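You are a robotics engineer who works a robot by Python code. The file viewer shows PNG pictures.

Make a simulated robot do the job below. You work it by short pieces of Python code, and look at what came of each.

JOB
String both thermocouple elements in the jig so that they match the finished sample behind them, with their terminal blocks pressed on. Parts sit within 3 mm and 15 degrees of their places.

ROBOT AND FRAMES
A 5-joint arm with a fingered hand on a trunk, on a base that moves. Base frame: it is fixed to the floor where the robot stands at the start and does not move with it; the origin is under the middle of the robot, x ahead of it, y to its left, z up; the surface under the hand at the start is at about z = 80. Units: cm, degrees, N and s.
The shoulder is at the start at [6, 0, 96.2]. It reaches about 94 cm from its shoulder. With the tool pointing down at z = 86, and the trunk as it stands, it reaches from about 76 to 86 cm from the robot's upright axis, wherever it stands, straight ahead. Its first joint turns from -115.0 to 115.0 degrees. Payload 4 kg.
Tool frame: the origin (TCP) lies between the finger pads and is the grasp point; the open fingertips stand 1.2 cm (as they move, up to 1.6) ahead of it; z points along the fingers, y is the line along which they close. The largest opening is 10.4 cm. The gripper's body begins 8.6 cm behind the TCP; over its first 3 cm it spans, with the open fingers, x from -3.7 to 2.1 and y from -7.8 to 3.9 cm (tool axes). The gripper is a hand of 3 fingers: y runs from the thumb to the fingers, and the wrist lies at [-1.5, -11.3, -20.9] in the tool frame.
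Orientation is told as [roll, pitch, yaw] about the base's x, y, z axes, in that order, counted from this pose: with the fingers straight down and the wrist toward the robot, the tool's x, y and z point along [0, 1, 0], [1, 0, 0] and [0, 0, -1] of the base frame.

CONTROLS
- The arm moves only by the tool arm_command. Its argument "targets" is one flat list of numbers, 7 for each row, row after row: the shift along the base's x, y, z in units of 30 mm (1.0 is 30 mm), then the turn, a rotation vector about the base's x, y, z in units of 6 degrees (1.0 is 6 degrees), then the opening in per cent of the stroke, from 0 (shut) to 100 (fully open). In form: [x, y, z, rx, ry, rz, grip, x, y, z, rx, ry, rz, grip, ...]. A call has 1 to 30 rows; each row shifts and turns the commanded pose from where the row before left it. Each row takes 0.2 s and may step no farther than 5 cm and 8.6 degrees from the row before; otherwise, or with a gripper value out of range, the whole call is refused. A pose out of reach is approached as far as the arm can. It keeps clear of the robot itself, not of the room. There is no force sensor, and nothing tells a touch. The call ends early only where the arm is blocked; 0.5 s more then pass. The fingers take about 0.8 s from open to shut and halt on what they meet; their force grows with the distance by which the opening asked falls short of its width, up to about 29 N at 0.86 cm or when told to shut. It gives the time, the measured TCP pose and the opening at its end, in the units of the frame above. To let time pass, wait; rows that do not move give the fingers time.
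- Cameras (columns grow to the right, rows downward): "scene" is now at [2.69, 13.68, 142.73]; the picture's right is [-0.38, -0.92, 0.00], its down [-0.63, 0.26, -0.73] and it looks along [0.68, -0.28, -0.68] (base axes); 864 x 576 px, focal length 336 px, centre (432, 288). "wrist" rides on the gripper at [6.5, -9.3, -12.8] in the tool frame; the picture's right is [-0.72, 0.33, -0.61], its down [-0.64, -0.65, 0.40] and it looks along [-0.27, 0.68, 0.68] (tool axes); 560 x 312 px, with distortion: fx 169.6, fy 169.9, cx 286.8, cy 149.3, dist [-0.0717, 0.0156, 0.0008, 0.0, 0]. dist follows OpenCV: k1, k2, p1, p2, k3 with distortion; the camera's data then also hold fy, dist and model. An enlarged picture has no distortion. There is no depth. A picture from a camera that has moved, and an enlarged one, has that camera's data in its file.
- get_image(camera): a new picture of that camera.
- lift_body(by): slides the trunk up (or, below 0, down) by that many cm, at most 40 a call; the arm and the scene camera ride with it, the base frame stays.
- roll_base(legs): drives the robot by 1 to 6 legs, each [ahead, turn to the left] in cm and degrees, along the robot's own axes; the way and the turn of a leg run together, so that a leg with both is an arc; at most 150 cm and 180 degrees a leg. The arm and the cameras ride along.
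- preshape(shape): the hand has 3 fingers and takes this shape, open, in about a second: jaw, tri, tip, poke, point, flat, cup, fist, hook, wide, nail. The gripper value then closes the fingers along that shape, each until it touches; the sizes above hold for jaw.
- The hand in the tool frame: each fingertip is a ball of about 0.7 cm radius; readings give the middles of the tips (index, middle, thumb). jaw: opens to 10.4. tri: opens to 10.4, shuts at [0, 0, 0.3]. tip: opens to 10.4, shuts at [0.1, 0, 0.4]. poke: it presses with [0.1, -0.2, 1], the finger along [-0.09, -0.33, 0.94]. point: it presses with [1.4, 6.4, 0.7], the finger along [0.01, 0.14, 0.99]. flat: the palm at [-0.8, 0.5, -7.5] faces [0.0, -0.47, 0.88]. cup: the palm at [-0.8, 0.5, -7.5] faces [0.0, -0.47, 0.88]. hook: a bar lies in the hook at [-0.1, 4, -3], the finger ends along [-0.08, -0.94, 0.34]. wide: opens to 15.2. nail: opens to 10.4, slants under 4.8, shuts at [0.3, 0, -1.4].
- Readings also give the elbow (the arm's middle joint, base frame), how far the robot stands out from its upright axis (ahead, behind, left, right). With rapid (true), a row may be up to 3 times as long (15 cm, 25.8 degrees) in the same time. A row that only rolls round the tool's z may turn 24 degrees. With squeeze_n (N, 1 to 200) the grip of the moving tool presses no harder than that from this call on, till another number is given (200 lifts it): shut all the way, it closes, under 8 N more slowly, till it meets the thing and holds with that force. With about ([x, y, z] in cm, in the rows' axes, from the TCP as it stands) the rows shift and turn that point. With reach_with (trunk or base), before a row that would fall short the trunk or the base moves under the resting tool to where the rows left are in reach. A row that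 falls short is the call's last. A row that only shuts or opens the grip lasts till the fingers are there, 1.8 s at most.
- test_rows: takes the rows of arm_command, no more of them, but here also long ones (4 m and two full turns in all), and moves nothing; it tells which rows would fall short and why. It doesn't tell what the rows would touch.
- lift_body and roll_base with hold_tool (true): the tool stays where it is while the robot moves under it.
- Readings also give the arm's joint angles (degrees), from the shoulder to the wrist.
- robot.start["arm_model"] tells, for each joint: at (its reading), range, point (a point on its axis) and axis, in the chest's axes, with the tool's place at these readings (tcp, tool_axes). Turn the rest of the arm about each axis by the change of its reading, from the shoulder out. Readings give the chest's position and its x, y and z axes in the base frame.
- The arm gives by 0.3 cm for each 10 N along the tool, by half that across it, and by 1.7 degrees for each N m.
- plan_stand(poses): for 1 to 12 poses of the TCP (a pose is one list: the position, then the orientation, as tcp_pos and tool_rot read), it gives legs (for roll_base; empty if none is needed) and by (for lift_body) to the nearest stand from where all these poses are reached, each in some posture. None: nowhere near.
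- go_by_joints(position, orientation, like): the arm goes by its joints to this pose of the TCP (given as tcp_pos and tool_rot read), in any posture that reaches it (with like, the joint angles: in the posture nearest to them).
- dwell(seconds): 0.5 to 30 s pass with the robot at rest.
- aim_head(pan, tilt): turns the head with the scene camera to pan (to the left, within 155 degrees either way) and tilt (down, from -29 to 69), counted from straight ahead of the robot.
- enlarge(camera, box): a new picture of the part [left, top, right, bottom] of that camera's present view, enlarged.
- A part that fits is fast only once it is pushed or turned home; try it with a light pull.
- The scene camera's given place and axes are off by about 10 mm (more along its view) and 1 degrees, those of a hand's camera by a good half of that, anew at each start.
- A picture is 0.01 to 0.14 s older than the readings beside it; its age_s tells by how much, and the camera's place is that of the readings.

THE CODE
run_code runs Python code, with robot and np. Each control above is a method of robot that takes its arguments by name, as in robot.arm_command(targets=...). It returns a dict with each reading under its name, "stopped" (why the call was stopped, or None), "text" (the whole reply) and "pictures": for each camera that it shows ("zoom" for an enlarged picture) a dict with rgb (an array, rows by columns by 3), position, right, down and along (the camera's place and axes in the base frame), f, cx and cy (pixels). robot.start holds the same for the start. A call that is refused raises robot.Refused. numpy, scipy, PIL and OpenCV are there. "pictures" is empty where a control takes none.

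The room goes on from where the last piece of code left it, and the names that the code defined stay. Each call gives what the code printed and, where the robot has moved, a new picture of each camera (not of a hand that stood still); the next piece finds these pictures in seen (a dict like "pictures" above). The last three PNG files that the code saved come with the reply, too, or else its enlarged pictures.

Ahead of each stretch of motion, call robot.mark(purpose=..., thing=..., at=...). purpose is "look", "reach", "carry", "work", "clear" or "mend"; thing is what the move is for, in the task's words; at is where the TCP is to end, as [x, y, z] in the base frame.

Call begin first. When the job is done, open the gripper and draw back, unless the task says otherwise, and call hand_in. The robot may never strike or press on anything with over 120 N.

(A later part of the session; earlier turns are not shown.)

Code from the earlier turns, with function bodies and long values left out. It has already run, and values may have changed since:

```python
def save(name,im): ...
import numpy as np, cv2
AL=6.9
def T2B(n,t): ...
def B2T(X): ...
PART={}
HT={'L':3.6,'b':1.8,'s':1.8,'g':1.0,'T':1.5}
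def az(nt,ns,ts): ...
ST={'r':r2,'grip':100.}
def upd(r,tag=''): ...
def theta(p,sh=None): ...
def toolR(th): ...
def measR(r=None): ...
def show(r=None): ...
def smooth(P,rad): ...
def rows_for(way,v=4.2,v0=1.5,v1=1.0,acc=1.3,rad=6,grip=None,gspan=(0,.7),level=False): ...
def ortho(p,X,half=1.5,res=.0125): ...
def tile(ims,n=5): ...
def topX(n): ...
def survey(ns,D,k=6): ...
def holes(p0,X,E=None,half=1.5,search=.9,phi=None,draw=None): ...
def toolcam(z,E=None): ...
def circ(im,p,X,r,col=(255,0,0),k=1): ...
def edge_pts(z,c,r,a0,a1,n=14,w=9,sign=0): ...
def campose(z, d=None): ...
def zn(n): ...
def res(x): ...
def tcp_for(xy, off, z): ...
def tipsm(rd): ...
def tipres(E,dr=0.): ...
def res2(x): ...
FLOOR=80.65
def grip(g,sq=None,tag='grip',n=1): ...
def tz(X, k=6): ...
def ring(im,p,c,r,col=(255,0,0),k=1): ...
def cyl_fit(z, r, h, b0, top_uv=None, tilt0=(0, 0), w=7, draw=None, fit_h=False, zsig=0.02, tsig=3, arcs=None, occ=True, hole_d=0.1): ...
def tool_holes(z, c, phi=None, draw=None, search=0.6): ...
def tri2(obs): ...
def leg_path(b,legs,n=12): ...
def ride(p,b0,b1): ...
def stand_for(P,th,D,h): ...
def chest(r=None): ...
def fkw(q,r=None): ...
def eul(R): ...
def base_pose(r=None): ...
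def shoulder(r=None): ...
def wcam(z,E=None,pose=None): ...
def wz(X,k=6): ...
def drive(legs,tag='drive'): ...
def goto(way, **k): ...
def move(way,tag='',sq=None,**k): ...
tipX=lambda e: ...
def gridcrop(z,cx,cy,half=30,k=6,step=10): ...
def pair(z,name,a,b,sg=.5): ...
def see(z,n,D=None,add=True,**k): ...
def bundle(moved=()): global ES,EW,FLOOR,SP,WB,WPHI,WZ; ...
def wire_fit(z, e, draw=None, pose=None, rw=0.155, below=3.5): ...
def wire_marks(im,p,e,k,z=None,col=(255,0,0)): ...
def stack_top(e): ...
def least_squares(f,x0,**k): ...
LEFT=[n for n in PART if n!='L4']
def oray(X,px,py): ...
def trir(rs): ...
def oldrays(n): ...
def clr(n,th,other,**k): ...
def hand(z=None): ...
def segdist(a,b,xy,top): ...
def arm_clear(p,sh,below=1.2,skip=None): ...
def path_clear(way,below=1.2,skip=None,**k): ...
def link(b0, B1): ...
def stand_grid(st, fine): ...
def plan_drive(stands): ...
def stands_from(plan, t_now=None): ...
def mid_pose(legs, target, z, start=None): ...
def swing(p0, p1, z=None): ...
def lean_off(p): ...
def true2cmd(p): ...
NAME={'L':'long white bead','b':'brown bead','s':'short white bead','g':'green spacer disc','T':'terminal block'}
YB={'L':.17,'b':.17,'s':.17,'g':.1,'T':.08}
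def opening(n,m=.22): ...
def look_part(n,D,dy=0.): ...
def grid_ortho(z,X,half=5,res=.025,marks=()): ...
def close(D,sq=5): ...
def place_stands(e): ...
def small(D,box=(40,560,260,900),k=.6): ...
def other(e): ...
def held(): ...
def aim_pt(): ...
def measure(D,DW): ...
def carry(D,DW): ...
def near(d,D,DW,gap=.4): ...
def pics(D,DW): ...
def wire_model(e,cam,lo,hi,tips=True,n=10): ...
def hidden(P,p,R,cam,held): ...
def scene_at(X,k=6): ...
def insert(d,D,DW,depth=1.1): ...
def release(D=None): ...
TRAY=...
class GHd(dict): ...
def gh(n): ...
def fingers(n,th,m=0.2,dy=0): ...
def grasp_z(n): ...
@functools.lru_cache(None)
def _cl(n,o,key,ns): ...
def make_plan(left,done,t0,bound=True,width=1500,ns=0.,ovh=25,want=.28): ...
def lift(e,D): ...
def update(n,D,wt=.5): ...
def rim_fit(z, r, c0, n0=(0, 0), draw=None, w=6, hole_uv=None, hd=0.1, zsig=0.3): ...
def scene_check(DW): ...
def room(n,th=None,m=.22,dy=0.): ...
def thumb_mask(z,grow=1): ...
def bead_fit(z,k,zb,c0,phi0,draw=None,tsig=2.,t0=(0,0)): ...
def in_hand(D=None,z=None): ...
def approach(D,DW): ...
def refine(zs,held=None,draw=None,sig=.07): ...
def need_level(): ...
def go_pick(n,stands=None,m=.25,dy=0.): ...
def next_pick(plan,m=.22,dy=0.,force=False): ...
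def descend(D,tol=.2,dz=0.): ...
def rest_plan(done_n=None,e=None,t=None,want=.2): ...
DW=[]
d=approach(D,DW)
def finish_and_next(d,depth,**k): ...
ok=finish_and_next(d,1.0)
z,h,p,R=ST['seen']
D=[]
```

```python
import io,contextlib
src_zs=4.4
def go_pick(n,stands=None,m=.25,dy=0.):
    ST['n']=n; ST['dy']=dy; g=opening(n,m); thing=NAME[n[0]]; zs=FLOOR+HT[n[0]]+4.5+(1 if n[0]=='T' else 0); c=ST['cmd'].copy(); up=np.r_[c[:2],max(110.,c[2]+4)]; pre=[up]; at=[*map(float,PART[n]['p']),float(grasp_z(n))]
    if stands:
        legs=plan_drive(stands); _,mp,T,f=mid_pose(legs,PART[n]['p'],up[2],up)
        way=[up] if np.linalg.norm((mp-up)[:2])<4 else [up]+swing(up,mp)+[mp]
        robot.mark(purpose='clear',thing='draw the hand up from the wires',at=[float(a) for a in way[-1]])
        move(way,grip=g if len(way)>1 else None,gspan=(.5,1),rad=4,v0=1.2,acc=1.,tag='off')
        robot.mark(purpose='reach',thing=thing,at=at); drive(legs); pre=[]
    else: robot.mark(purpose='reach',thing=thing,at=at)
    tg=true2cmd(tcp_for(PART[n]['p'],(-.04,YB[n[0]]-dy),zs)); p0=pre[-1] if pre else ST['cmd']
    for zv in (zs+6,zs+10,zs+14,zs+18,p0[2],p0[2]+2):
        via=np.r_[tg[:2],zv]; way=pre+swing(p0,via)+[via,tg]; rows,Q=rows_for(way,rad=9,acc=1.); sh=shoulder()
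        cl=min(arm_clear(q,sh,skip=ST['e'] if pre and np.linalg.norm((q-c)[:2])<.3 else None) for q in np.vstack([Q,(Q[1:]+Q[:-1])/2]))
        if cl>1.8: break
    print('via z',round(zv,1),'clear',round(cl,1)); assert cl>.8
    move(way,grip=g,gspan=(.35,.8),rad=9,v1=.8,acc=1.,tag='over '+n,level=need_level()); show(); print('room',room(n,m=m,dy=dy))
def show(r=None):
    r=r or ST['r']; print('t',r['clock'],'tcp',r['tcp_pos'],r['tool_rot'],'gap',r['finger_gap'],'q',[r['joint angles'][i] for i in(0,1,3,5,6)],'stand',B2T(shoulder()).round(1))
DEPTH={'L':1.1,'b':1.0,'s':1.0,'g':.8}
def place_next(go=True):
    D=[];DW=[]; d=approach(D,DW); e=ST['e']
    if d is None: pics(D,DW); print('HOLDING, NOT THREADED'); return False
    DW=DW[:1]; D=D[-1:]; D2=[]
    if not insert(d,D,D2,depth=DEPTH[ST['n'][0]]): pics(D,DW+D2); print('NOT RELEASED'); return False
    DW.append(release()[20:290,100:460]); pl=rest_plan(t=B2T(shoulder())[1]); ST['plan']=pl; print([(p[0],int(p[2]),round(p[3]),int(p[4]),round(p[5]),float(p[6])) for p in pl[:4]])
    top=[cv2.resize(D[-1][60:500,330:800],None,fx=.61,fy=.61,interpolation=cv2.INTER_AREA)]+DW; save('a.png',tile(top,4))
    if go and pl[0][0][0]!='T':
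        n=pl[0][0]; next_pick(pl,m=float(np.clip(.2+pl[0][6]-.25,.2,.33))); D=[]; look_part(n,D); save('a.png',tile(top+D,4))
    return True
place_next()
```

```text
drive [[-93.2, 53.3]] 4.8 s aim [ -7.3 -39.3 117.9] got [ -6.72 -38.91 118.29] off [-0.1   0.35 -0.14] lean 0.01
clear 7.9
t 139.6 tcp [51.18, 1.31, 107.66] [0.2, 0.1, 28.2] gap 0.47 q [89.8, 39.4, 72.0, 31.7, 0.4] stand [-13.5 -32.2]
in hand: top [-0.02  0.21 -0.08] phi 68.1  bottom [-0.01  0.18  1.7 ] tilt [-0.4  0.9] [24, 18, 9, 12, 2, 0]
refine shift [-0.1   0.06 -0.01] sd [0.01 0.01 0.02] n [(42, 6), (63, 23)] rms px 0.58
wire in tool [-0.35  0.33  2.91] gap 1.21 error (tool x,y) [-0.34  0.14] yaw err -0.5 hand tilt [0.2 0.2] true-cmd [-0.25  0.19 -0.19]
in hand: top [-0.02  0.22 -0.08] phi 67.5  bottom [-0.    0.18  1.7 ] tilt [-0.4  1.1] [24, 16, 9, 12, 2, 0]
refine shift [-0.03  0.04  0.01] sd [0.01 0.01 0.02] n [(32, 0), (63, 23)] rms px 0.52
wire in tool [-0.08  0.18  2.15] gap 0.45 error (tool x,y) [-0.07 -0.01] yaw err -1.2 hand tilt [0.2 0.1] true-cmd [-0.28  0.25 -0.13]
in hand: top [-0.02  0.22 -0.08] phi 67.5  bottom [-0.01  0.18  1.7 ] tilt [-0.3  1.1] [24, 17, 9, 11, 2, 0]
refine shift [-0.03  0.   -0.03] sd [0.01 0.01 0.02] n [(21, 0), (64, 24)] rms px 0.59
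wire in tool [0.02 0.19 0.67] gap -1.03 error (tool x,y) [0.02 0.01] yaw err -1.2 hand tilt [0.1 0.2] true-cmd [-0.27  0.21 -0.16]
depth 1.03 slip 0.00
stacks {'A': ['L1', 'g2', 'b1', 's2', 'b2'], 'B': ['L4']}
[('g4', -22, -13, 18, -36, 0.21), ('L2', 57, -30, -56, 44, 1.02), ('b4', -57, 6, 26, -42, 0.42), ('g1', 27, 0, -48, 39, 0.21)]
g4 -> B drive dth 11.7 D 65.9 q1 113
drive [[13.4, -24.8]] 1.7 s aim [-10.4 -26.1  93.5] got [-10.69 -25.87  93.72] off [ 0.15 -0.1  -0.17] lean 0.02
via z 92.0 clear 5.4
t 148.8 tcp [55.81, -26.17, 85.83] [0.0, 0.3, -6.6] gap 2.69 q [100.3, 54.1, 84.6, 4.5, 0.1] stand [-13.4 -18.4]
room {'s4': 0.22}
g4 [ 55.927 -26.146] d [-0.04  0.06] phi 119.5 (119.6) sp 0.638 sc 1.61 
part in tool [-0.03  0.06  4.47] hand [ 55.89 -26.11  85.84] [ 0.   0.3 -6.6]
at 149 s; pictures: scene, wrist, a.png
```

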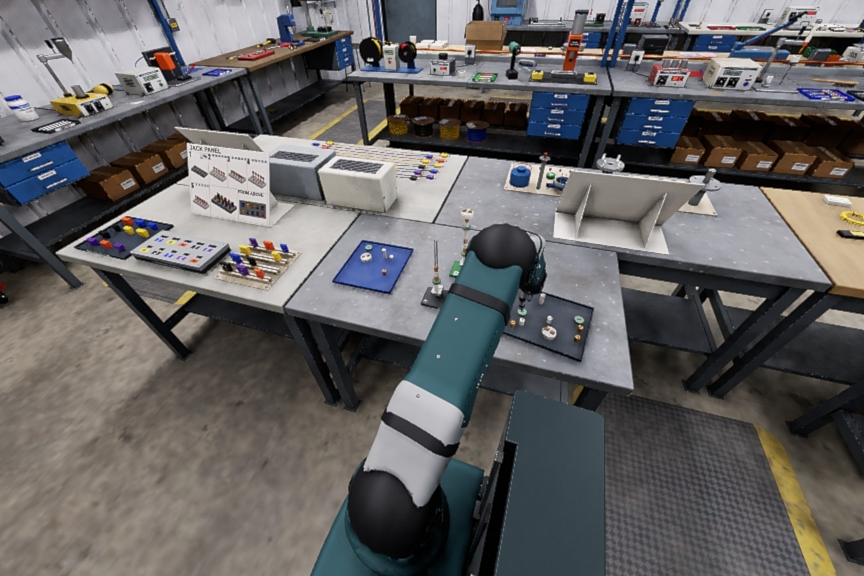

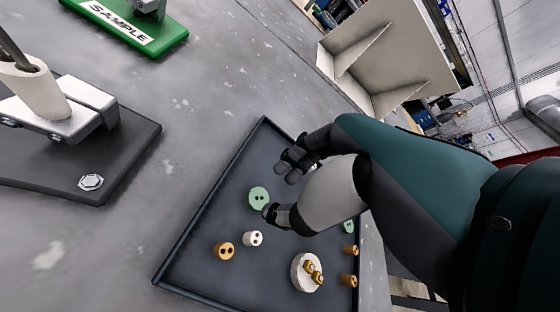

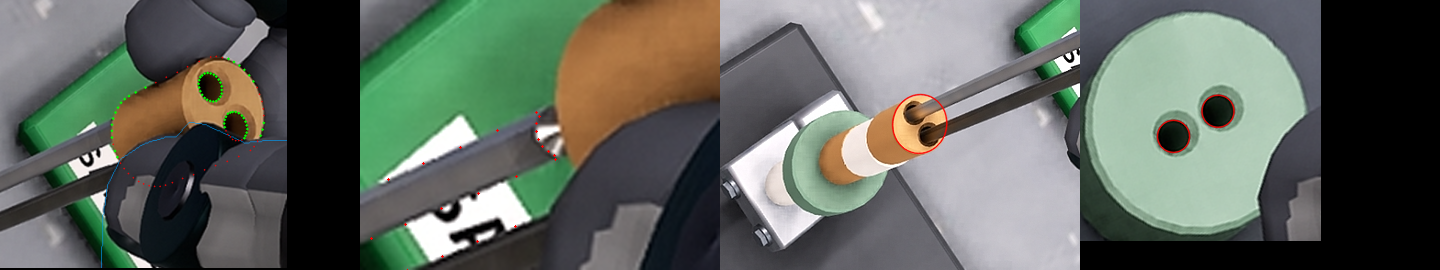

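```python
def drive(legs,tag='drive'):
    b0=base_pose(); p0=ST['cmd'].copy(); t0=ST['r']['clock']
    r=upd(robot.roll_base(legs=[[float(a),float(t)] for a,t in legs]),tag); b1=base_pose()
    ST['cmd']=ride(p0,b0,b1); off=hand()[0]-ST['cmd']-lean_off(ST['cmd']); lean=np.degrees(np.arccos(min(1,chest()[1][2,2])))
    print('drive',np.round(legs,1).tolist(),'miss',(b1-leg_path(b0,legs)[-1]).round(1),'off',off.round(2),'lean %.2f'%lean); ST['cmd']+=.75*off
    if r.get('stopped'): print(r['text']); raise RuntimeError('base stopped')
    return r
D2=[]
for n in ('s4','b6','b4','b5'): update(n,D2,.9)
zT3=wz(np.r_[PART['T2']['p'],82.3]); D2.append(grid_ortho(zT3,np.r_[PART['T2']['p'],82.9],3,.025,[(PART['T2']['p'],.1)]))
zk=wz(np.r_[TRAY['black'][0]+[1.5,-2],81.4],4); D2.append(grid_ortho(zk,np.r_[TRAY['black'][0]+[2,-2],81.4],3,.025)); save('b.png',tile(D2,6))
print(room('g4',m=.2)); D=[]
if min(room('g4',m=.2).values())>.1 and descend(D) and close(D,sq=6): lift(ST['to'],D)
save('a.png',small(D))
```

```text
s4 [ 51.704 -27.016] d [-0.04  0.07] phi 3.7 (3.3) sp 0.643 sc 1.02 
b6 [ 49.764 -24.626] d [-0.04  0.07] phi 112.4 (112.0) sp 0.642 sc 1.37 
b4 [ 55.588 -43.689] d [-0.01 -0.  ] phi 144.2 (144.7) sp 0.644 sc 1.22 
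b5 [ 51.526 -43.299] d [-0.01  0.02] phi 49.0 (49.1) sp 0.642 sc 1.20 
{'s4': 0.2}
in hand: top [ 0.   -0.01  0.16] phi 126.1  bottom [ 0.   -0.01  1.12] tilt [0.6 0.2] 48
off centre [ 0.04 -0.11] zb 1.12 phi before 126.1
closed: gap 2.04 [[0.9, 1.71, 0.4], [-0.81, 1.87, 0.33], [0.02, -1.97, 0.27]]
in hand: top [-0.01 -0.15  0.16] phi 126.5  bottom [-0.01 -0.15  1.12] tilt [1.3 0.4] 38
via z 90.6 clear 6.6
t 153.4 tcp [55.91, -26.05, 109.49] [0.1, 0.0, -6.5] gap 1.87 q [100.2, 33.1, 79.5, 30.5, 0.1] stand [-13.4 -18.4]
in hand: top [-0.06 -0.03  0.16] phi 126.5  bottom [-0.06 -0.03  1.12] tilt [0.2 0.3] 28
at 153 s; pictures: scene, wrist, b.png, a.png
```

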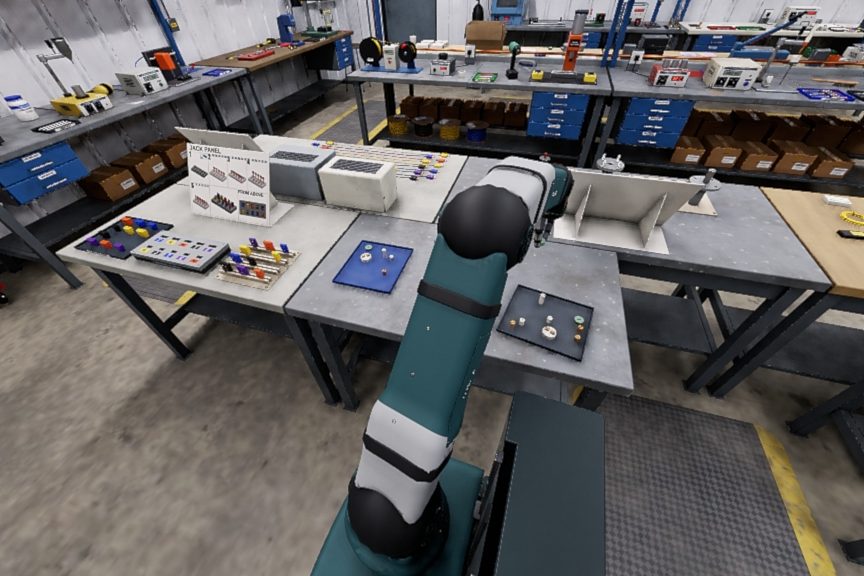

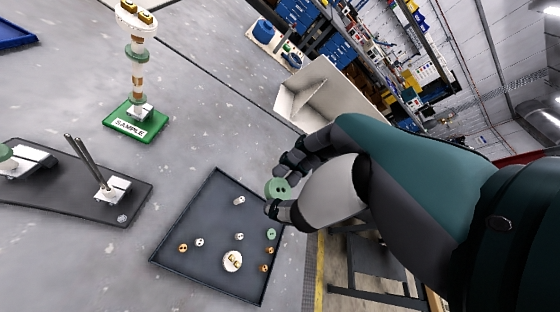

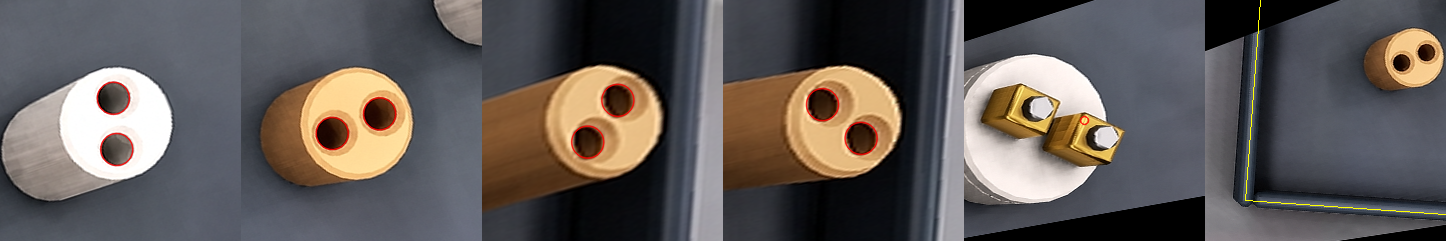

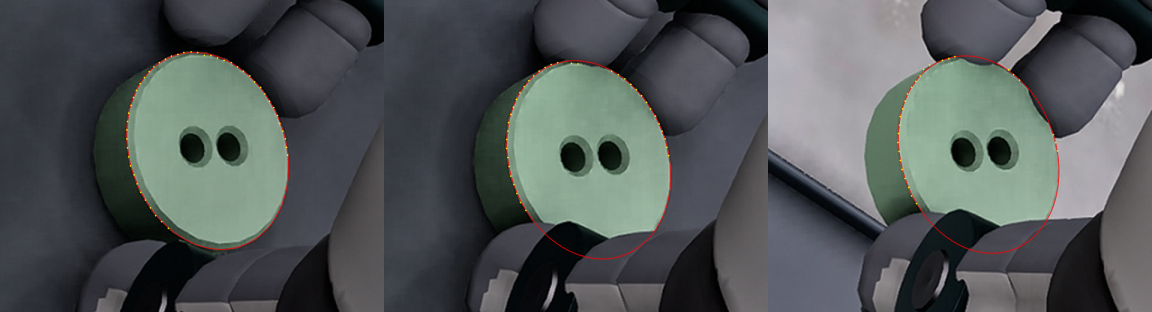

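```python
PART['T2'].update(p=PART['T2']['p']+[-.06,.29],phi=66.6)
place_next()
```

```text
drive [[41.4, -21.7]] miss [-0.  -0.5  0. ] off [-0.03  0.18 -0.18] lean 0.03
clear 8.3
t 157.5 tcp [52.74, -9.68, 108.01] [-0.1, 0.1, -29.3] gap 1.87 q [101.2, 28.5, 89.3, 25.3, 0.0] stand [-1.3 20.4]
in hand: top [-0.06 -0.04  0.16] phi 126.6  bottom [-0.06 -0.04  1.12] tilt [-0.1  0.4] 28
refine shift [-0.02  0.03 -0.01] sd [0.01 0.   0.02] n [(33, 13), (63, 25)] rms px 0.48
wire in tool [-0.07  0.01  3.32] gap 2.20 error (tool x,y) [-0.01  0.04] yaw err 0.5 hand tilt [-0.1  0.1] true-cmd [-0.    0.07 -0.  ]
in hand: top [-0.06 -0.04  0.16] phi 126.6  bottom [-0.06 -0.04  1.12] tilt [-0.1  0.4] 28
refine shift [ 0.02 -0.05  0.02] sd [0.01 0.   0.04] n [(11, 0), (62, 25)] rms px 0.46
wire in tool [-0.07 -0.07  1.61] gap 0.49 error (tool x,y) [-0.02 -0.04] yaw err 0.6 hand tilt [-0.   0.1] true-cmd [0.04 0.06 0.09]
in hand: top [-0.07 -0.08  0.16] phi 128.4 BORES NOT FOUND bottom [-0.07 -0.08  1.12] tilt [-0.2  0.4] 31
refine shift [-0.02  0.04  0.  ] sd [0.01 0.   0.03] n [(8, 0), (64, 26)] rms px 0.44
wire in tool [-0.11 -0.01  0.29] gap -0.84 error (tool x,y) [-0.04  0.07] yaw err 0.6 hand tilt [-0.   0.1] true-cmd [0.02 0.13 0.05]
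depth 0.84 slip 0.04
NOT RELEASED
at 160 s; pictures: scene, wrist, a.png
```

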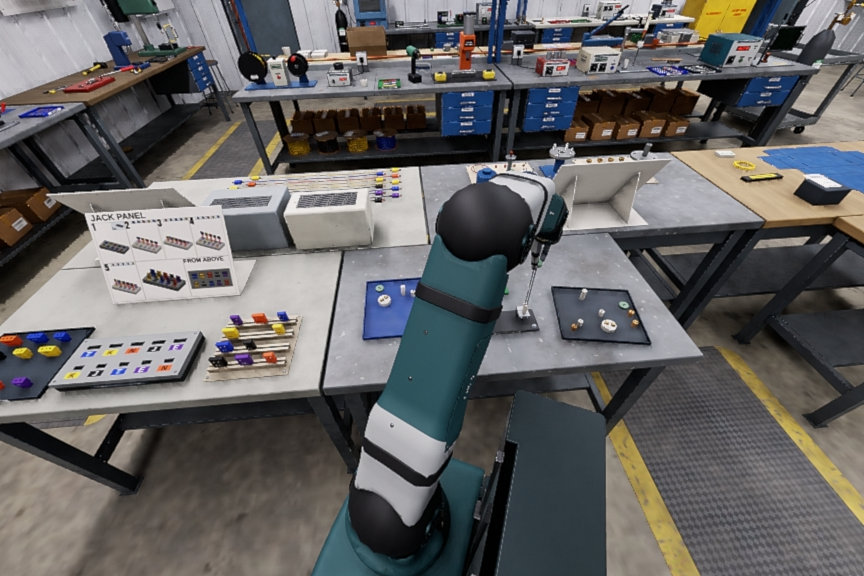

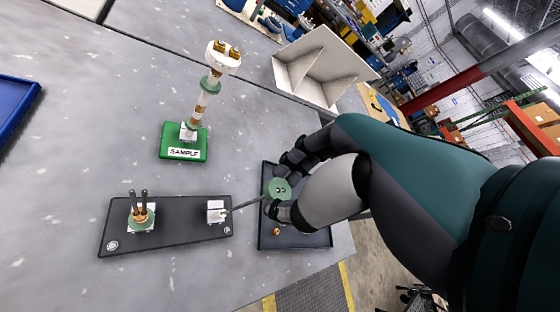

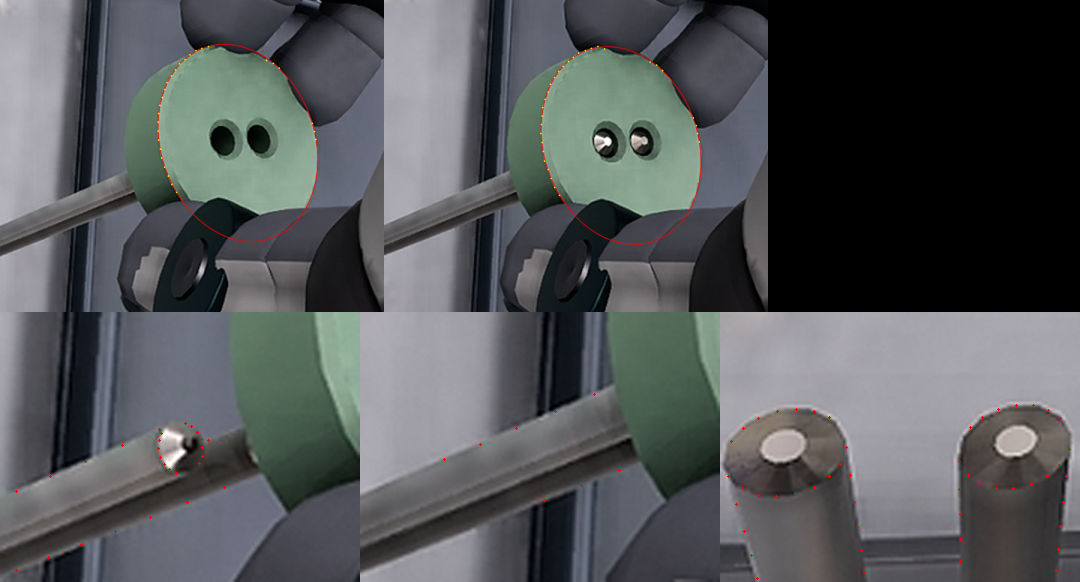

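```python
DEPTH['g']=.72
def after_insert(top=()):
    im=release()[20:290,100:460]; pl=rest_plan(t=B2T(shoulder())[1]); ST['plan']=pl; print([(p[0],int(p[2]),round(p[3]),int(p[4]),round(p[5]),float(p[6])) for p in pl[:4]]); top=list(top)+[im]; save('a.png',tile(top,4))
    if pl[0][0][0]!='T':
        n=pl[0][0]; next_pick(pl,m=float(np.clip(.2+pl[0][6]-.25,.2,.33))); D=[]; look_part(n,D); save('a.png',tile(top+D,4))
after_insert()
```

```text
stacks {'A': ['L1', 'g2', 'b1', 's2', 'b2'], 'B': ['L4', 'g4']}
[('L2', 57, -30, -56, 44, 1.02), ('b4', -57, 6, 25, -41, 0.41), ('g1', 26, 1, -49, 40, 0.2), ('s3', -50, 8, 3, -22, 0.47)]
L2 -> A drive dth 28.7 D 68.6 q1 67
drive [[0.0, 29.5], [35.8, -24.5]] miss [-0.2 -0.1  0.1] off [-0.03 -0.14  0.02] lean 0.01
via z 94.7 clear 22.9
t 169.7 tcp [64.19, 28.14, 88.75] [0.0, 0.2, -23.3] gap 1.72 q [100.2, 60.3, 66.1, 16.7, 0.1] stand [ 2.8 55.8]
room {}
L2 [64.372 28.146] d [-0.01  0.05] phi 22.4 (22.2) sp 0.640 sc 1.02 
part in tool [0.02 0.12 4.61] hand [64.27 28.17 88.69] [ -0.    0.2 -23.3]
at 170 s; pictures: scene, wrist, a.png
```

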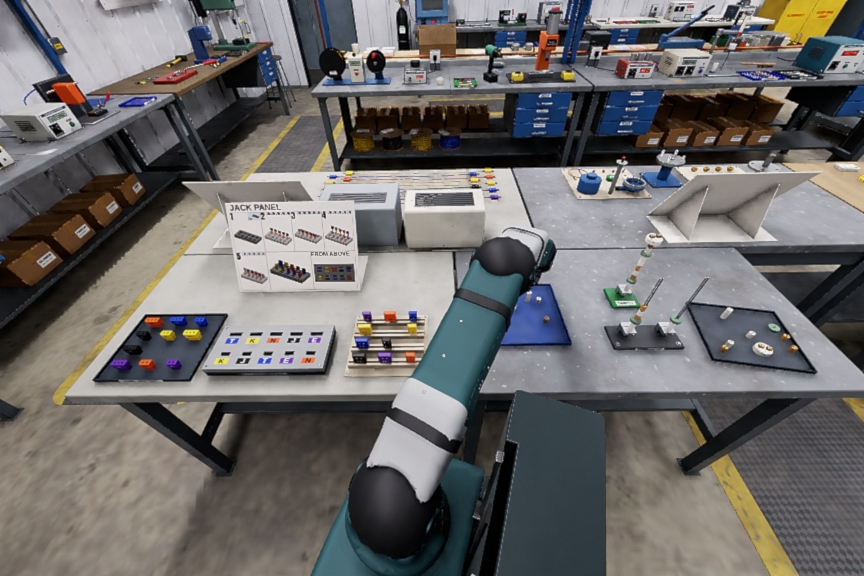

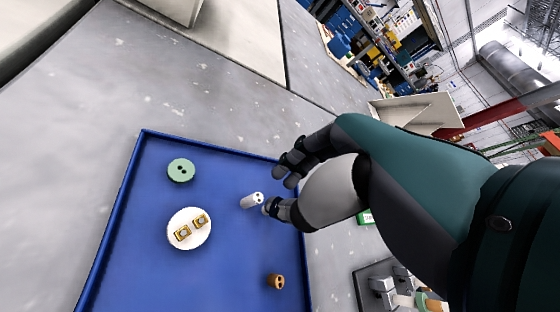

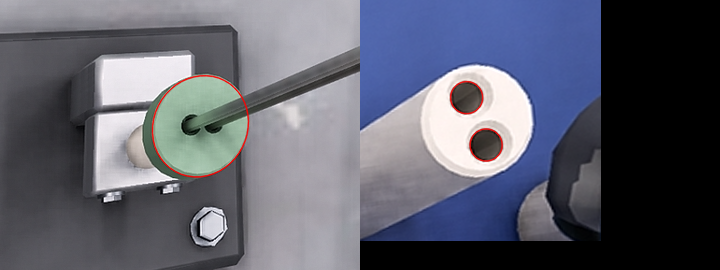

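```python
D2=[]; update('g1',D2); zr2=wz(np.r_[PART['g1']['p']+[1.5,0],81.4],5); zT4=wz(np.r_[PART['T']['p'],82.3])
save('b.png',tile([grid_ortho(zr2,np.r_[PART['g1']['p']+[1,0],81.4],4.5,.03,[(PART['g1']['p'],1.375)]),grid_ortho(zT4,np.r_[PART['T']['p'],82.9],3,.02,[(PART['T']['p'],.1)])],2))
def pick():
    D=[]; ok=descend(D) and close(D,sq=6 if ST['n'][0]=='g' else 5) and lift(ST['to'],D); save('a.png',small(D)); return ok
pick()
```

```text
g1 [66.432 36.59 ] d [-0.01  0.03] phi 57.1 (57.3) sp 0.640 sc 1.61 
in hand: top [ 0.03  0.12 -0.87] phi 45.6  bottom [0.04 0.11 2.79] tilt [-0.2  0.2] [24, 24, 20, 18, 15, 4]
off centre [ 0.07 -0.05] zb 2.79 phi before 45.6
closed: gap 0.75 [[0.92, 0.98, 0.41], [-0.76, 0.89, 0.34], [0.0, -1.24, 0.33]]
in hand: top [ 0.05  0.04 -0.87] phi 44.7  bottom [-0.04  0.02  2.79] tilt [1.4 0.2] [24, 24, 20, 17, 10, 0]
via z 92.2 clear 23.0
t 174.8 tcp [66.05, 32.32, 111.15] [0.2, 0.0, -19.9] gap 0.74 q [96.6, 45.5, 55.5, 42.0, 0.2] stand [ 2.8 55.8]
in hand: top [ 0.03  0.15 -0.87] phi 45.2  bottom [-0.14  0.08  2.78] tilt [2.6 1. ] [24, 24, 15, 15, 11, 1]
at 175 s; pictures: scene, wrist, b.png, a.png
```

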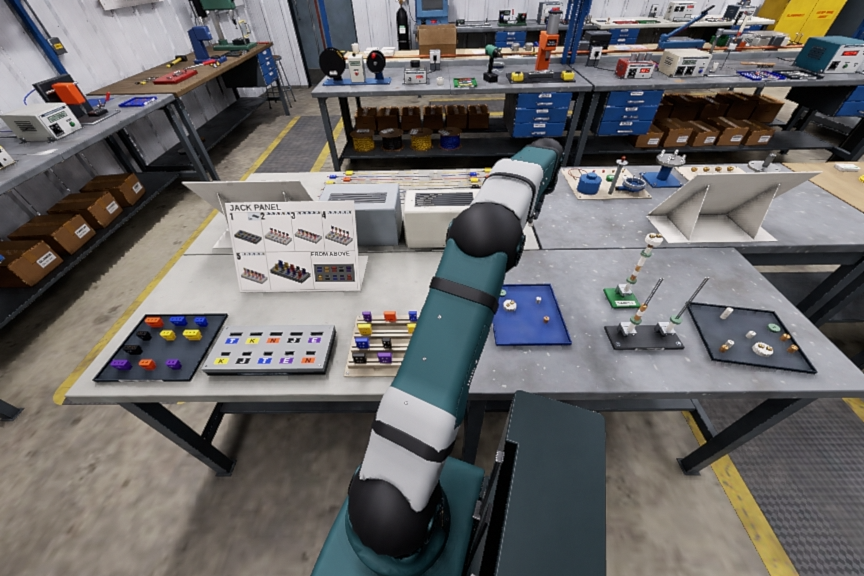

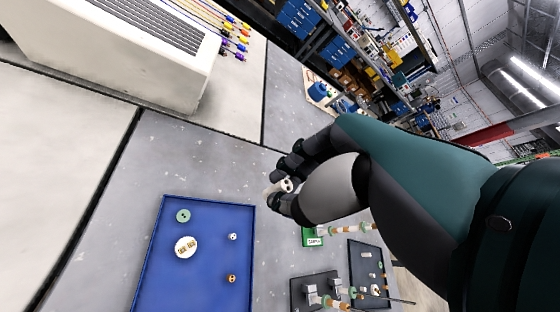

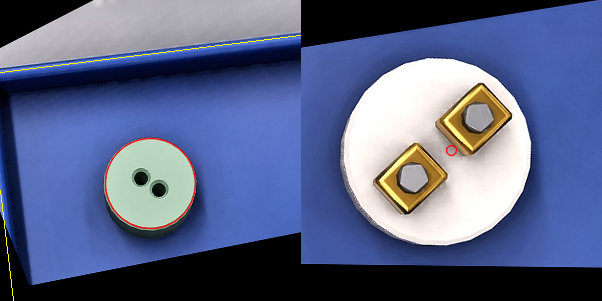

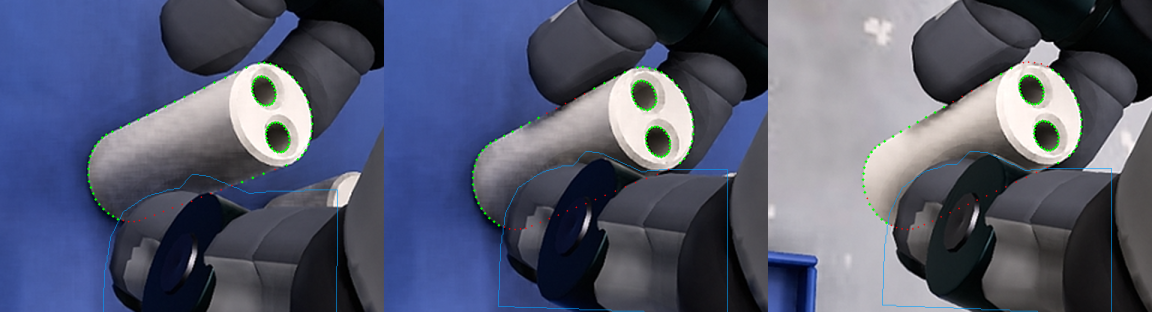

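```python
PART['T'].update(p=PART['T']['p']+[.05,.05],phi=132.3)
place_next()
```

```text
drive [[-117.2, 39.8]] miss [0.2 0.9 0.3] off [ 0.28 -0.06  0.05] lean 1.31
clear 4.0
t 184.0 tcp [51.37, 1.42, 108.98] [-0.9, -0.1, 49.2] gap 0.75 q [67.4, 45.3, 59.1, 38.0, 0.5] stand [ -1.  -58.2]
in hand: top [-0.01  0.16 -0.87] phi 47.3  bottom [-0.14 -0.02  2.78] tilt [2.  2.9] [23, 24, 17, 15, 11, 2]
refine shift [-0.04  0.13 -0.03] sd [0.01 0.01 0.01] n [(66, 26), (65, 26)] rms px 0.40
wire in tool [-0.21 -0.19  4.2 ] gap 1.41 error (tool x,y) [-0.11 -0.18] yaw err -0.3 hand tilt [-0.9 -0. ] true-cmd [-1.38  1.47  0.01]
in hand: top [-0.01  0.16 -0.87] phi 47.5  bottom [-0.14 -0.02  2.78] tilt [2.  2.9] [23, 24, 16, 16, 11, 2]
refine shift [-0.    0.07 -0.02] sd [0.01 0.01 0.01] n [(36, 0), (66, 26)] rms px 0.31
wire in tool [-0.04 -0.03  3.15] gap 0.37 error (tool x,y) [ 0.09 -0.02] yaw err -0.2 hand tilt [-1.  -0.1] true-cmd [-1.31  1.43 -0.02]
in hand: top [-0.02  0.16 -0.87] phi 46.6  bottom [-0.09 -0.02  2.78] tilt [1.1 2.9] [24, 24, 19, 17, 11, 1]
refine shift [-0.07  0.03  0.04] sd [0.01 0.01 0.02] n [(22, 0), (56, 18)] rms px 0.30
wire in tool [-0.12  0.01  1.7 ] gap -1.09 error (tool x,y) [-0.02  0.01] yaw err -1.0 hand tilt [-0.9 -0. ] true-cmd [-1.32  1.42 -0.01]
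depth 1.09 slip 0.01
stacks {'A': ['L1', 'g2', 'b1', 's2', 'b2', 'L2'], 'B': ['L4', 'g4']}
[('b4', -58, 8, 24, -40, 0.39), ('g1', 24, 2, -52, 42, 0.21), ('s3', -53, 12, 0, -19, 0.5), ('s1', 0, 13, 35, -40, 4.43)]
b4 -> B same stand dth -0.1 D 51.6 q1 103
via z 100.8 clear 2.2
t 191.4 tcp [55.42, -43.62, 86.71] [-0.7, -0.1, 11.5] gap 2.0 q [104.9, 37.8, 120.4, -15.0, 0.9] stand [ -1.  -58.2]
room {'rim': 0.72, 'g3': 0.3, 'b5': 0.69}
b4 [ 55.682 -43.685] d [0.09 0.  ] phi 144.6 (144.2) sp 0.643 sc 1.56 
part in tool [-0.09  0.16  4.57] hand [ 55.49 -43.57  86.76] [-0.8 -0.1 11.5]
at 191 s; pictures: scene, wrist, a.png
```

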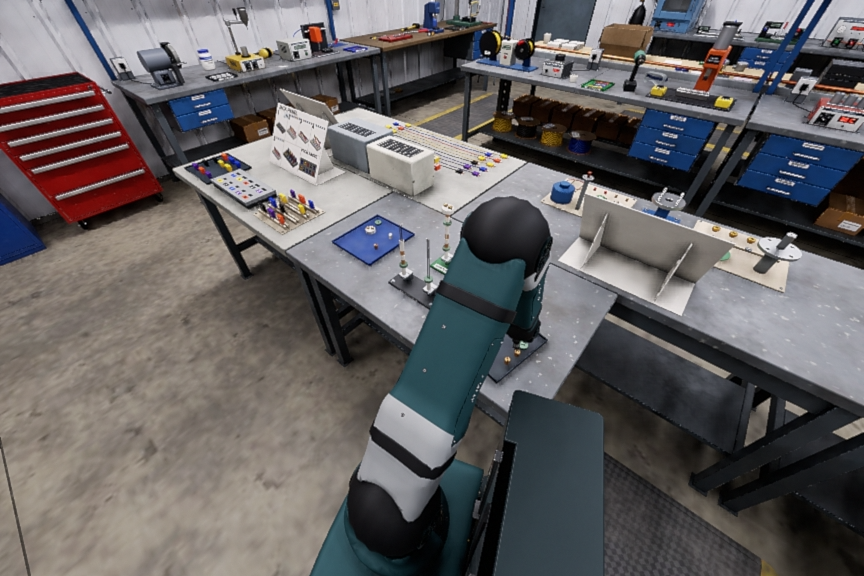

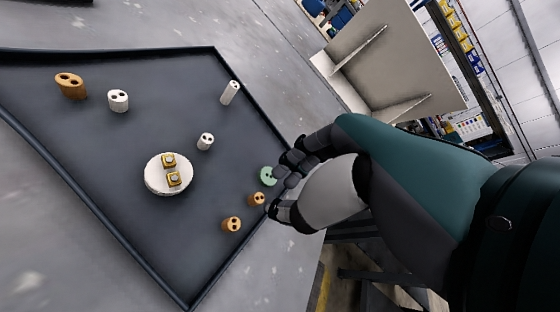

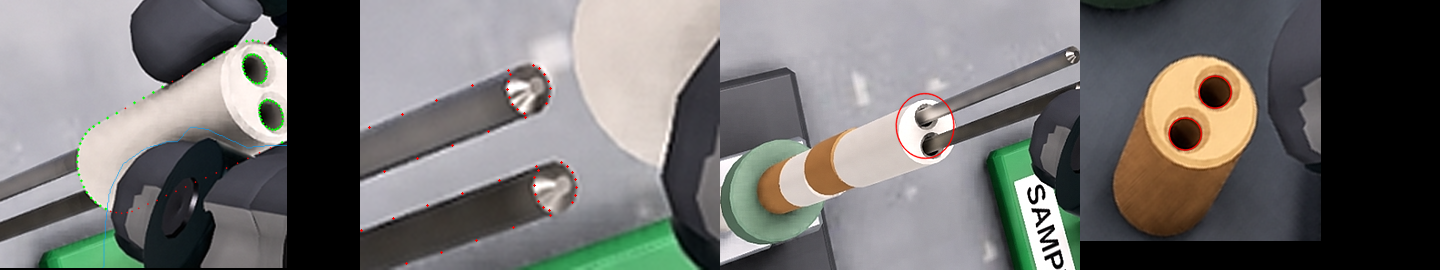

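```python
D2=[]
for n in ('g3','s3','L3','b5'): update(n,D2,.5)
zT5=wz(np.r_[PART['T2']['p'],82.3]); D2.append(grid_ortho(zT5,np.r_[PART['T2']['p'],82.9],3,.025,[(PART['T2']['p'],.1)])); save('b.png',tile([cv2.resize(d,(241,241)) for d in D2[-1:]+D2[:1]],6))
print(room('b4',m=.33)); pick()
```

```text
g3 [ 59.436 -43.042] d [0.03 0.03] phi 116.6 (117.4) sp 0.642 sc 1.74 
s3 [ 55.844 -34.69 ] d [0.09 0.04] phi 127.5 (127.6) sp 0.643 sc 1.50 
L3 [ 63.002 -30.847] d [0.18 0.07] phi 70.3 (70.4) sp 0.644 sc 1.10 
b5 [ 51.602 -43.309] d [ 0.07 -0.01] phi 49.0 (49.0) sp 0.644 sc 1.73 
{'rim': 0.72, 'g3': 0.32, 'b5': 0.66}
in hand: top [ 0.    0.1  -0.04] phi 132.9  bottom [0.03 0.09 1.74] tilt [-0.8  0.2] [24, 24, 20, 16, 7, 3]
off centre [ 0.04 -0.07] zb 1.74 phi before 133.1
closed: gap 0.75 [[0.85, 0.98, 0.38], [-0.9, 0.92, 0.42], [-0.02, -1.2, 0.33]]
in hand: top [ 0.04  0.01 -0.04] phi 131.1  bottom [ 0.07 -0.03  1.74] tilt [-1.2  1.2] [18, 24, 12, 13, 4, 0]
via z 91.2 clear 26.2
t 196.3 tcp [63.69, -36.42, 110.07] [-0.8, 0.1, 16.2] gap 0.62 q [100.4, 23.9, 93.5, 26.0, 0.8] stand [ -1.  -58.2]
in hand: top [ 0.06  0.02 -0.04] phi 132.1  bottom [ 0.04 -0.    1.74] tilt [0.6 0.7] [19, 24, 12, 13, 4, 0]
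at 196 s; pictures: scene, wrist, b.png, a.png
```

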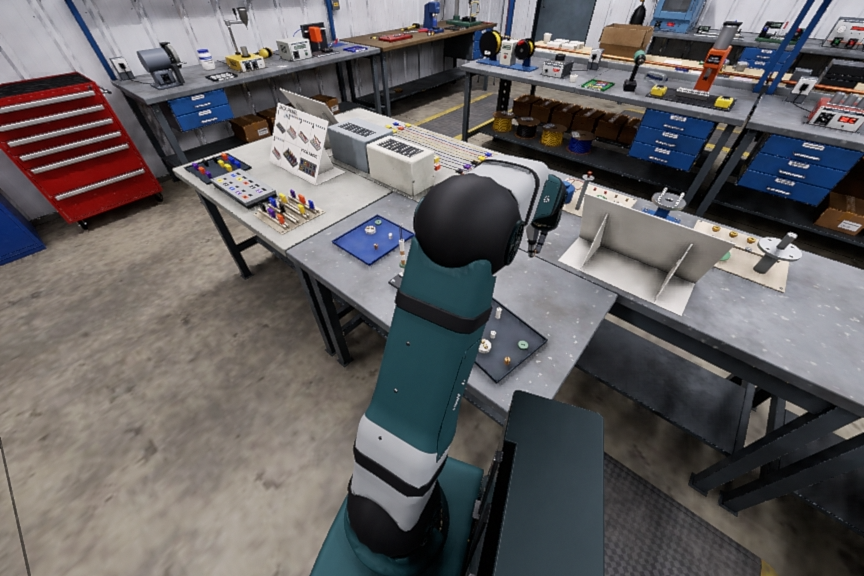

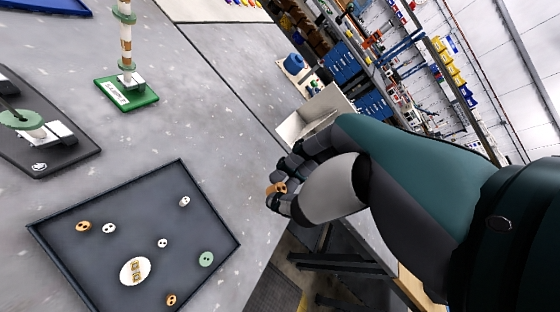

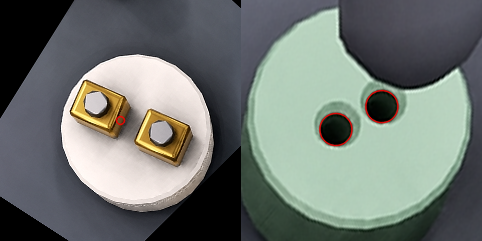

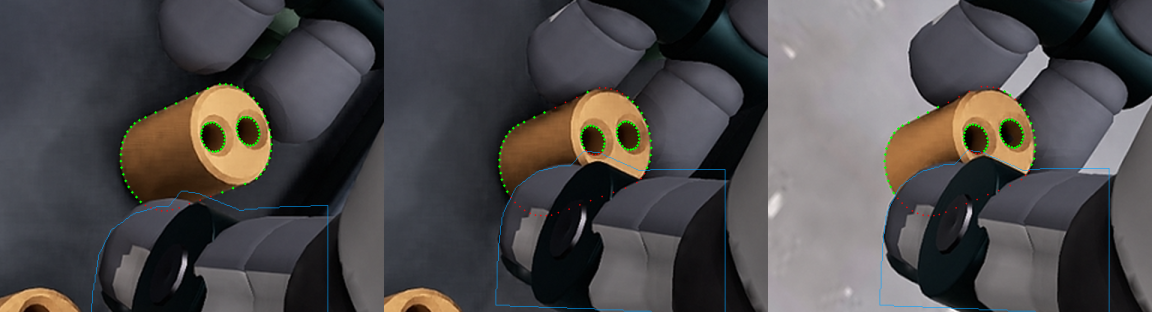

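```python
PART['T2'].update(p=np.array([50.82,-35.44]),phi=65.7)
place_next()
```

```text
drive [[85.3, -39.8], [0.0, -12.3]] miss [ 0.2  0.  -0.4] off [-0.18  0.13 -0.08] lean 0.00
clear 7.8
t 202.8 tcp [52.9, -9.63, 107.83] [0.4, 0.0, -35.9] gap 0.61 q [99.8, 25.9, 93.6, 23.5, 0.6] stand [ 4.1 24.8]
in hand: top [ 0.08  0.05 -0.04] phi 132.3  bottom [0.08 0.03 1.74] tilt [-0.2  0.5] [20, 24, 10, 13, 3, 0]
refine shift [-0.07 -0.03  0.  ] sd [0.   0.   0.02] n [(30, 10), (63, 24)] rms px 0.38
wire in tool [-0.09 -0.04  3.16] gap 1.42 error (tool x,y) [-0.16 -0.08] yaw err -0.4 hand tilt [0.3 0.1] true-cmd [0.1  0.07 0.02]
in hand: top [ 0.09  0.08 -0.04] phi 130.8  bottom [0.09 0.06 1.74] tilt [-0.   0.8] [18, 24, 6, 12, 3, 0]
refine shift [-0.03 -0.01  0.  ] sd [0.01 0.   0.04] n [(16, 0), (64, 26)] rms px 0.41
wire in tool [0.09 0.12 2.11] gap 0.37 error (tool x,y) [0.   0.06] yaw err -1.9 hand tilt [0.3 0.1] true-cmd [ 0.03  0.11 -0.01]
in hand: top [ 0.09  0.09 -0.04] phi 130.7  bottom [0.1  0.05 1.74] tilt [-0.2  1.2] [19, 24, 7, 13, 3, 0]
refine shift [-0.   -0.03  0.  ] sd [0.01 0.   0.04] n [(10, 0), (65, 25)] rms px 0.33
wire in tool [0.1  0.07 0.76] gap -0.98 error (tool x,y) [-0.    0.01] yaw err -2.0 hand tilt [0.3 0. ] true-cmd [0.03 0.1  0.01]
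depth 0.98 slip 0.00
stacks {'A': ['L1', 'g2', 'b1', 's2', 'b2', 'L2'], 'B': ['L4', 'g4', 'b4']}
[('g1', 25, 2, -51, 41, 0.21), ('s3', -51, 9, 1, -21, 0.45), ('s1', 2, 12, 37, -42, 4.43), ('b3', 61, -39, -61, 47, 2.65)]
g1 -> A same stand dth 0.2 D 66.3 q1 56
via z 96.0 clear 1.8
t 210.1 tcp [66.36, 36.69, 85.97] [0.0, -0.1, 8.8] gap 2.95 q [55.7, 52.9, 87.1, 3.0, 0.0] stand [ 4.1 24.8]
room {'rim': 0.21, 'T': 0.65}
g1 [66.478 36.539] d [ 0.04 -0.04] phi 57.1 (57.1) sp 0.644 sc 1.50 
part in tool [-0.2   0.05  4.68] hand [66.4  36.73 86.06] [-0.  -0.   8.8]
at 210 s; pictures: scene, wrist, a.png
```

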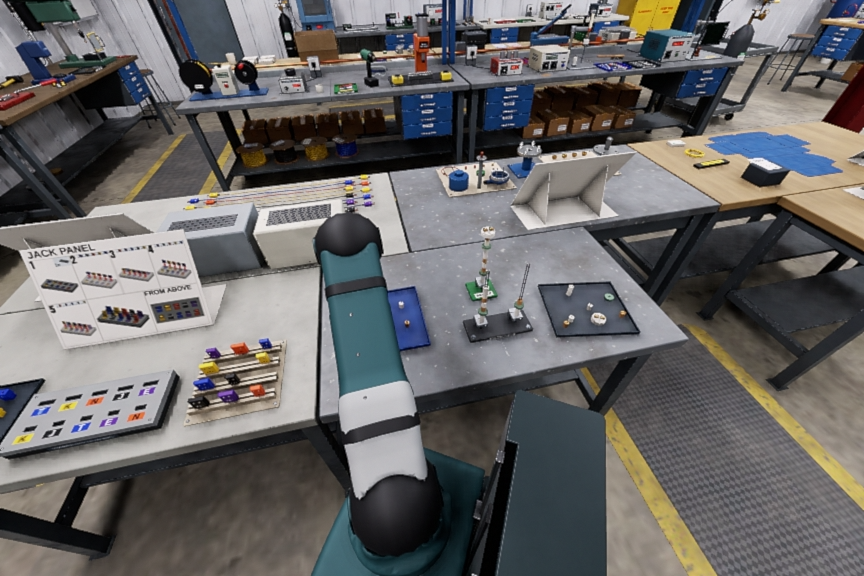

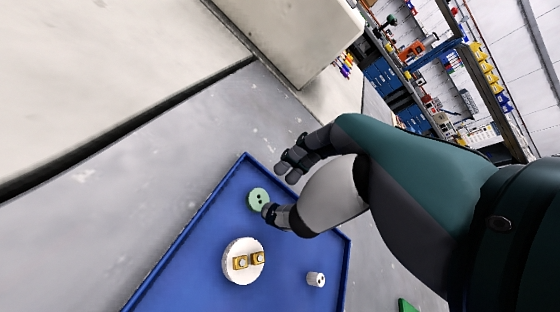

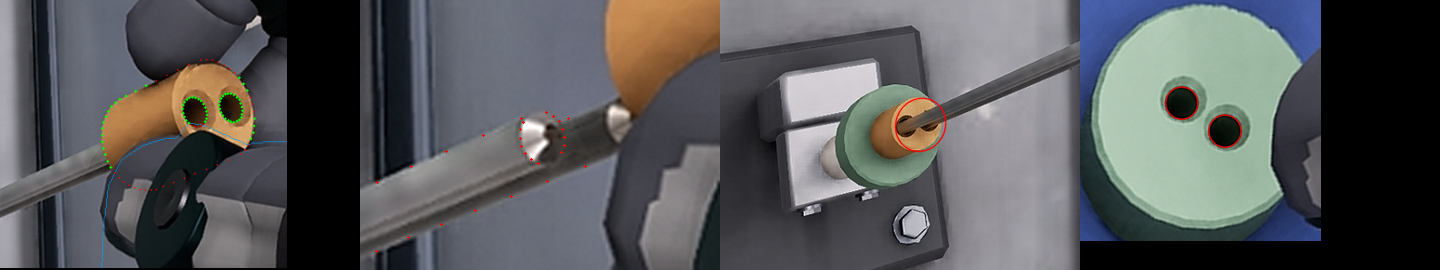

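```python
ST['dy']=-.06
pick()
```

```text
in hand: top [ 0.06 -0.01  0.18] phi 48.4  bottom [ 0.06 -0.01  1.14] tilt [0.7 0.2] 48
off centre [ 0.1  -0.17] zb 1.14 phi before 48.3
closed: gap 1.83 [[0.86, 1.68, 0.6], [-0.85, 1.64, 0.53], [-0.03, -2.05, 0.38]]
in hand: top [ 0.11 -0.28  0.18] phi 47.1  bottom [ 0.11 -0.28  1.14] tilt [0.9 0.9] 44
via z 90.5 clear 24.0
t 214.5 tcp [74.3, 25.92, 109.51] [0.0, -0.1, -0.5] gap 2.21 q [65.0, 44.6, 59.8, 38.5, -0.1] stand [ 4.1 24.8]
in hand: top [ 0.08 -0.13  0.18] phi 46.9  bottom [ 0.05 -0.14  1.14] tilt [2.  0.4] 33
at 215 s; pictures: scene, wrist, a.png
```

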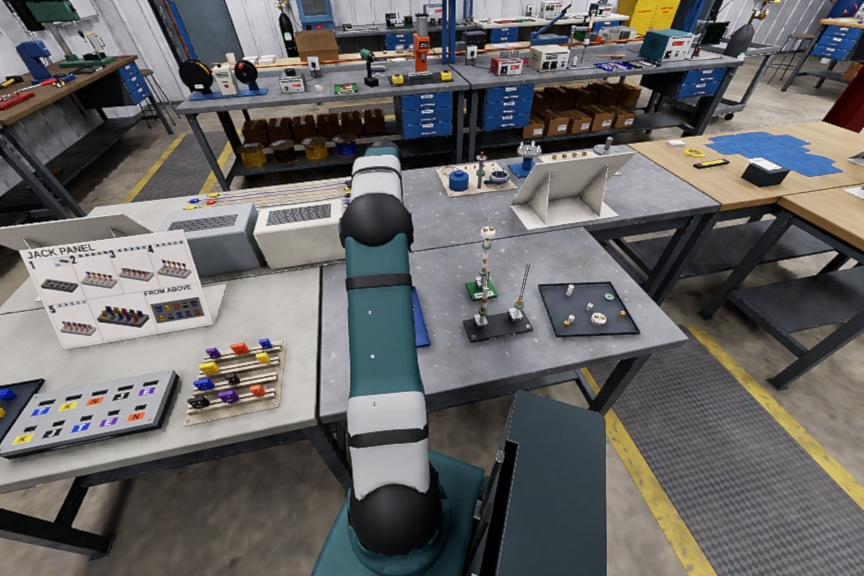

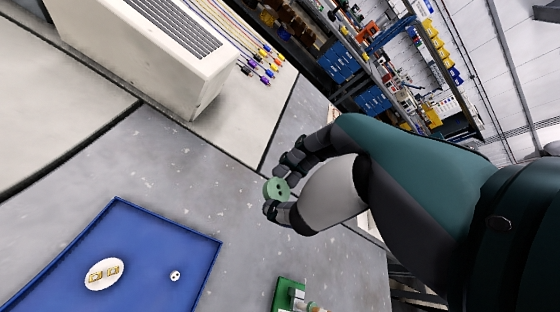

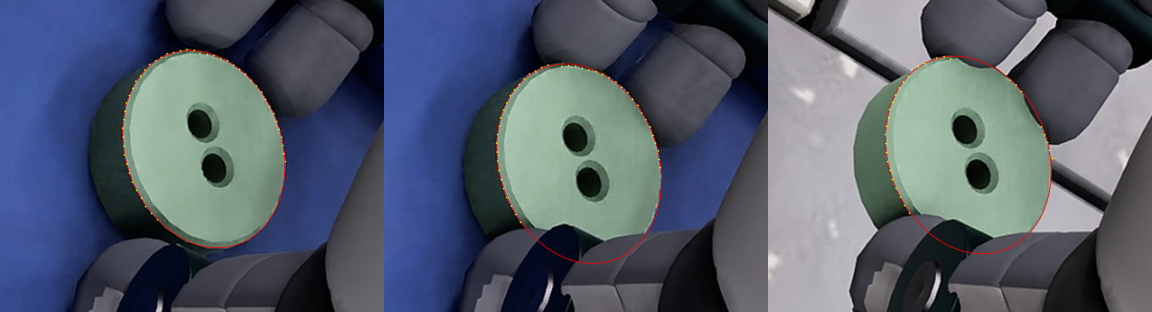

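```python
place_next()
```

```text
drive [[0.0, 13.5], [-82.8, 37.9]] miss [-0.4  0.  -0.6] off [ 0.44  0.34 -0.09] lean 1.16
clear 7.0
t 221.5 tcp [51.5, 1.31, 107.99] [-0.8, 0.2, 48.5] gap 2.04 q [66.9, 41.6, 66.5, 34.3, 0.0] stand [ -1.4 -55.7]
in hand: top [ 0.04 -0.14  0.18] phi 47.1  bottom [ 0.04 -0.14  1.14] tilt [-0.1  0. ] 32
refine shift [-0.13  0.08  0.03] sd [0.01 0.01 0.01] n [(54, 14), (66, 26)] rms px 0.42
wire in tool [-0.03 -0.05  3.34] gap 2.19 error (tool x,y) [-0.11  0.08] yaw err -1.3 hand tilt [-0.9  0.2] true-cmd [-1.15  0.88 -0.01]
in hand: top [ 0.04 -0.14  0.18] phi 47.0  bottom [ 0.04 -0.14  1.14] tilt [-0. -0.] 32
refine shift [-0.06  0.03 -0.02] sd [0.01 0.01 0.02] n [(24, 0), (57, 20)] rms px 0.25
wire in tool [ 0.04 -0.08  1.49] gap 0.34 error (tool x,y) [-0.01  0.07] yaw err -1.4 hand tilt [-0.9  0.2] true-cmd [-1.2   0.84 -0.07]
in hand: top [ 0.06 -0.21  0.18] phi 48.3  bottom [ 0.06 -0.21  1.14] tilt [-0.7  0.6] 32
refine shift [-0.01  0.07 -0.  ] sd [0.05 0.01 0.04] n [(16, 0)] rms px 0.18
wire in tool [ 0.04 -0.19  0.45] gap -0.69 error (tool x,y) [-0.01  0.01] yaw err -0.1 hand tilt [-1.   0.2] true-cmd [-1.15  0.88 -0.04]
depth 0.69 slip 0.07
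stacks {'A': ['L1', 'g2', 'b1', 's2', 'b2', 'L2', 'g1'], 'B': ['L4', 'g4', 'b4']}
[('s3', -56, 15, -3, -16, 0.5), ('s1', -3, 16, 31, -37, 4.42), ('b3', 61, -39, -61, 47, 2.65), ('b6', -61, 32, -32, 17, 1.14)]
s3 -> B same stand dth -0.9 D 54.6 q1 95
via z 112.0 clear 1.8
t 228.7 tcp [55.36, -34.98, 86.73] [-0.9, -0.1, 18.6] gap 1.97 q [96.4, 38.7, 116.9, -13.0, 0.4] stand [ -1.4 -55.7]
room {'T2': 0.39}
s3 [ 55.712 -34.728] d [-0.09 -0.02] phi 127.5 (127.5) sp 0.639 sc 1.30 
part in tool [0.19 0.35 4.54] hand [ 55.4  -34.95  86.74] [-0.9 -0.1 18.6]
at 229 s; pictures: scene, wrist, a.png
```

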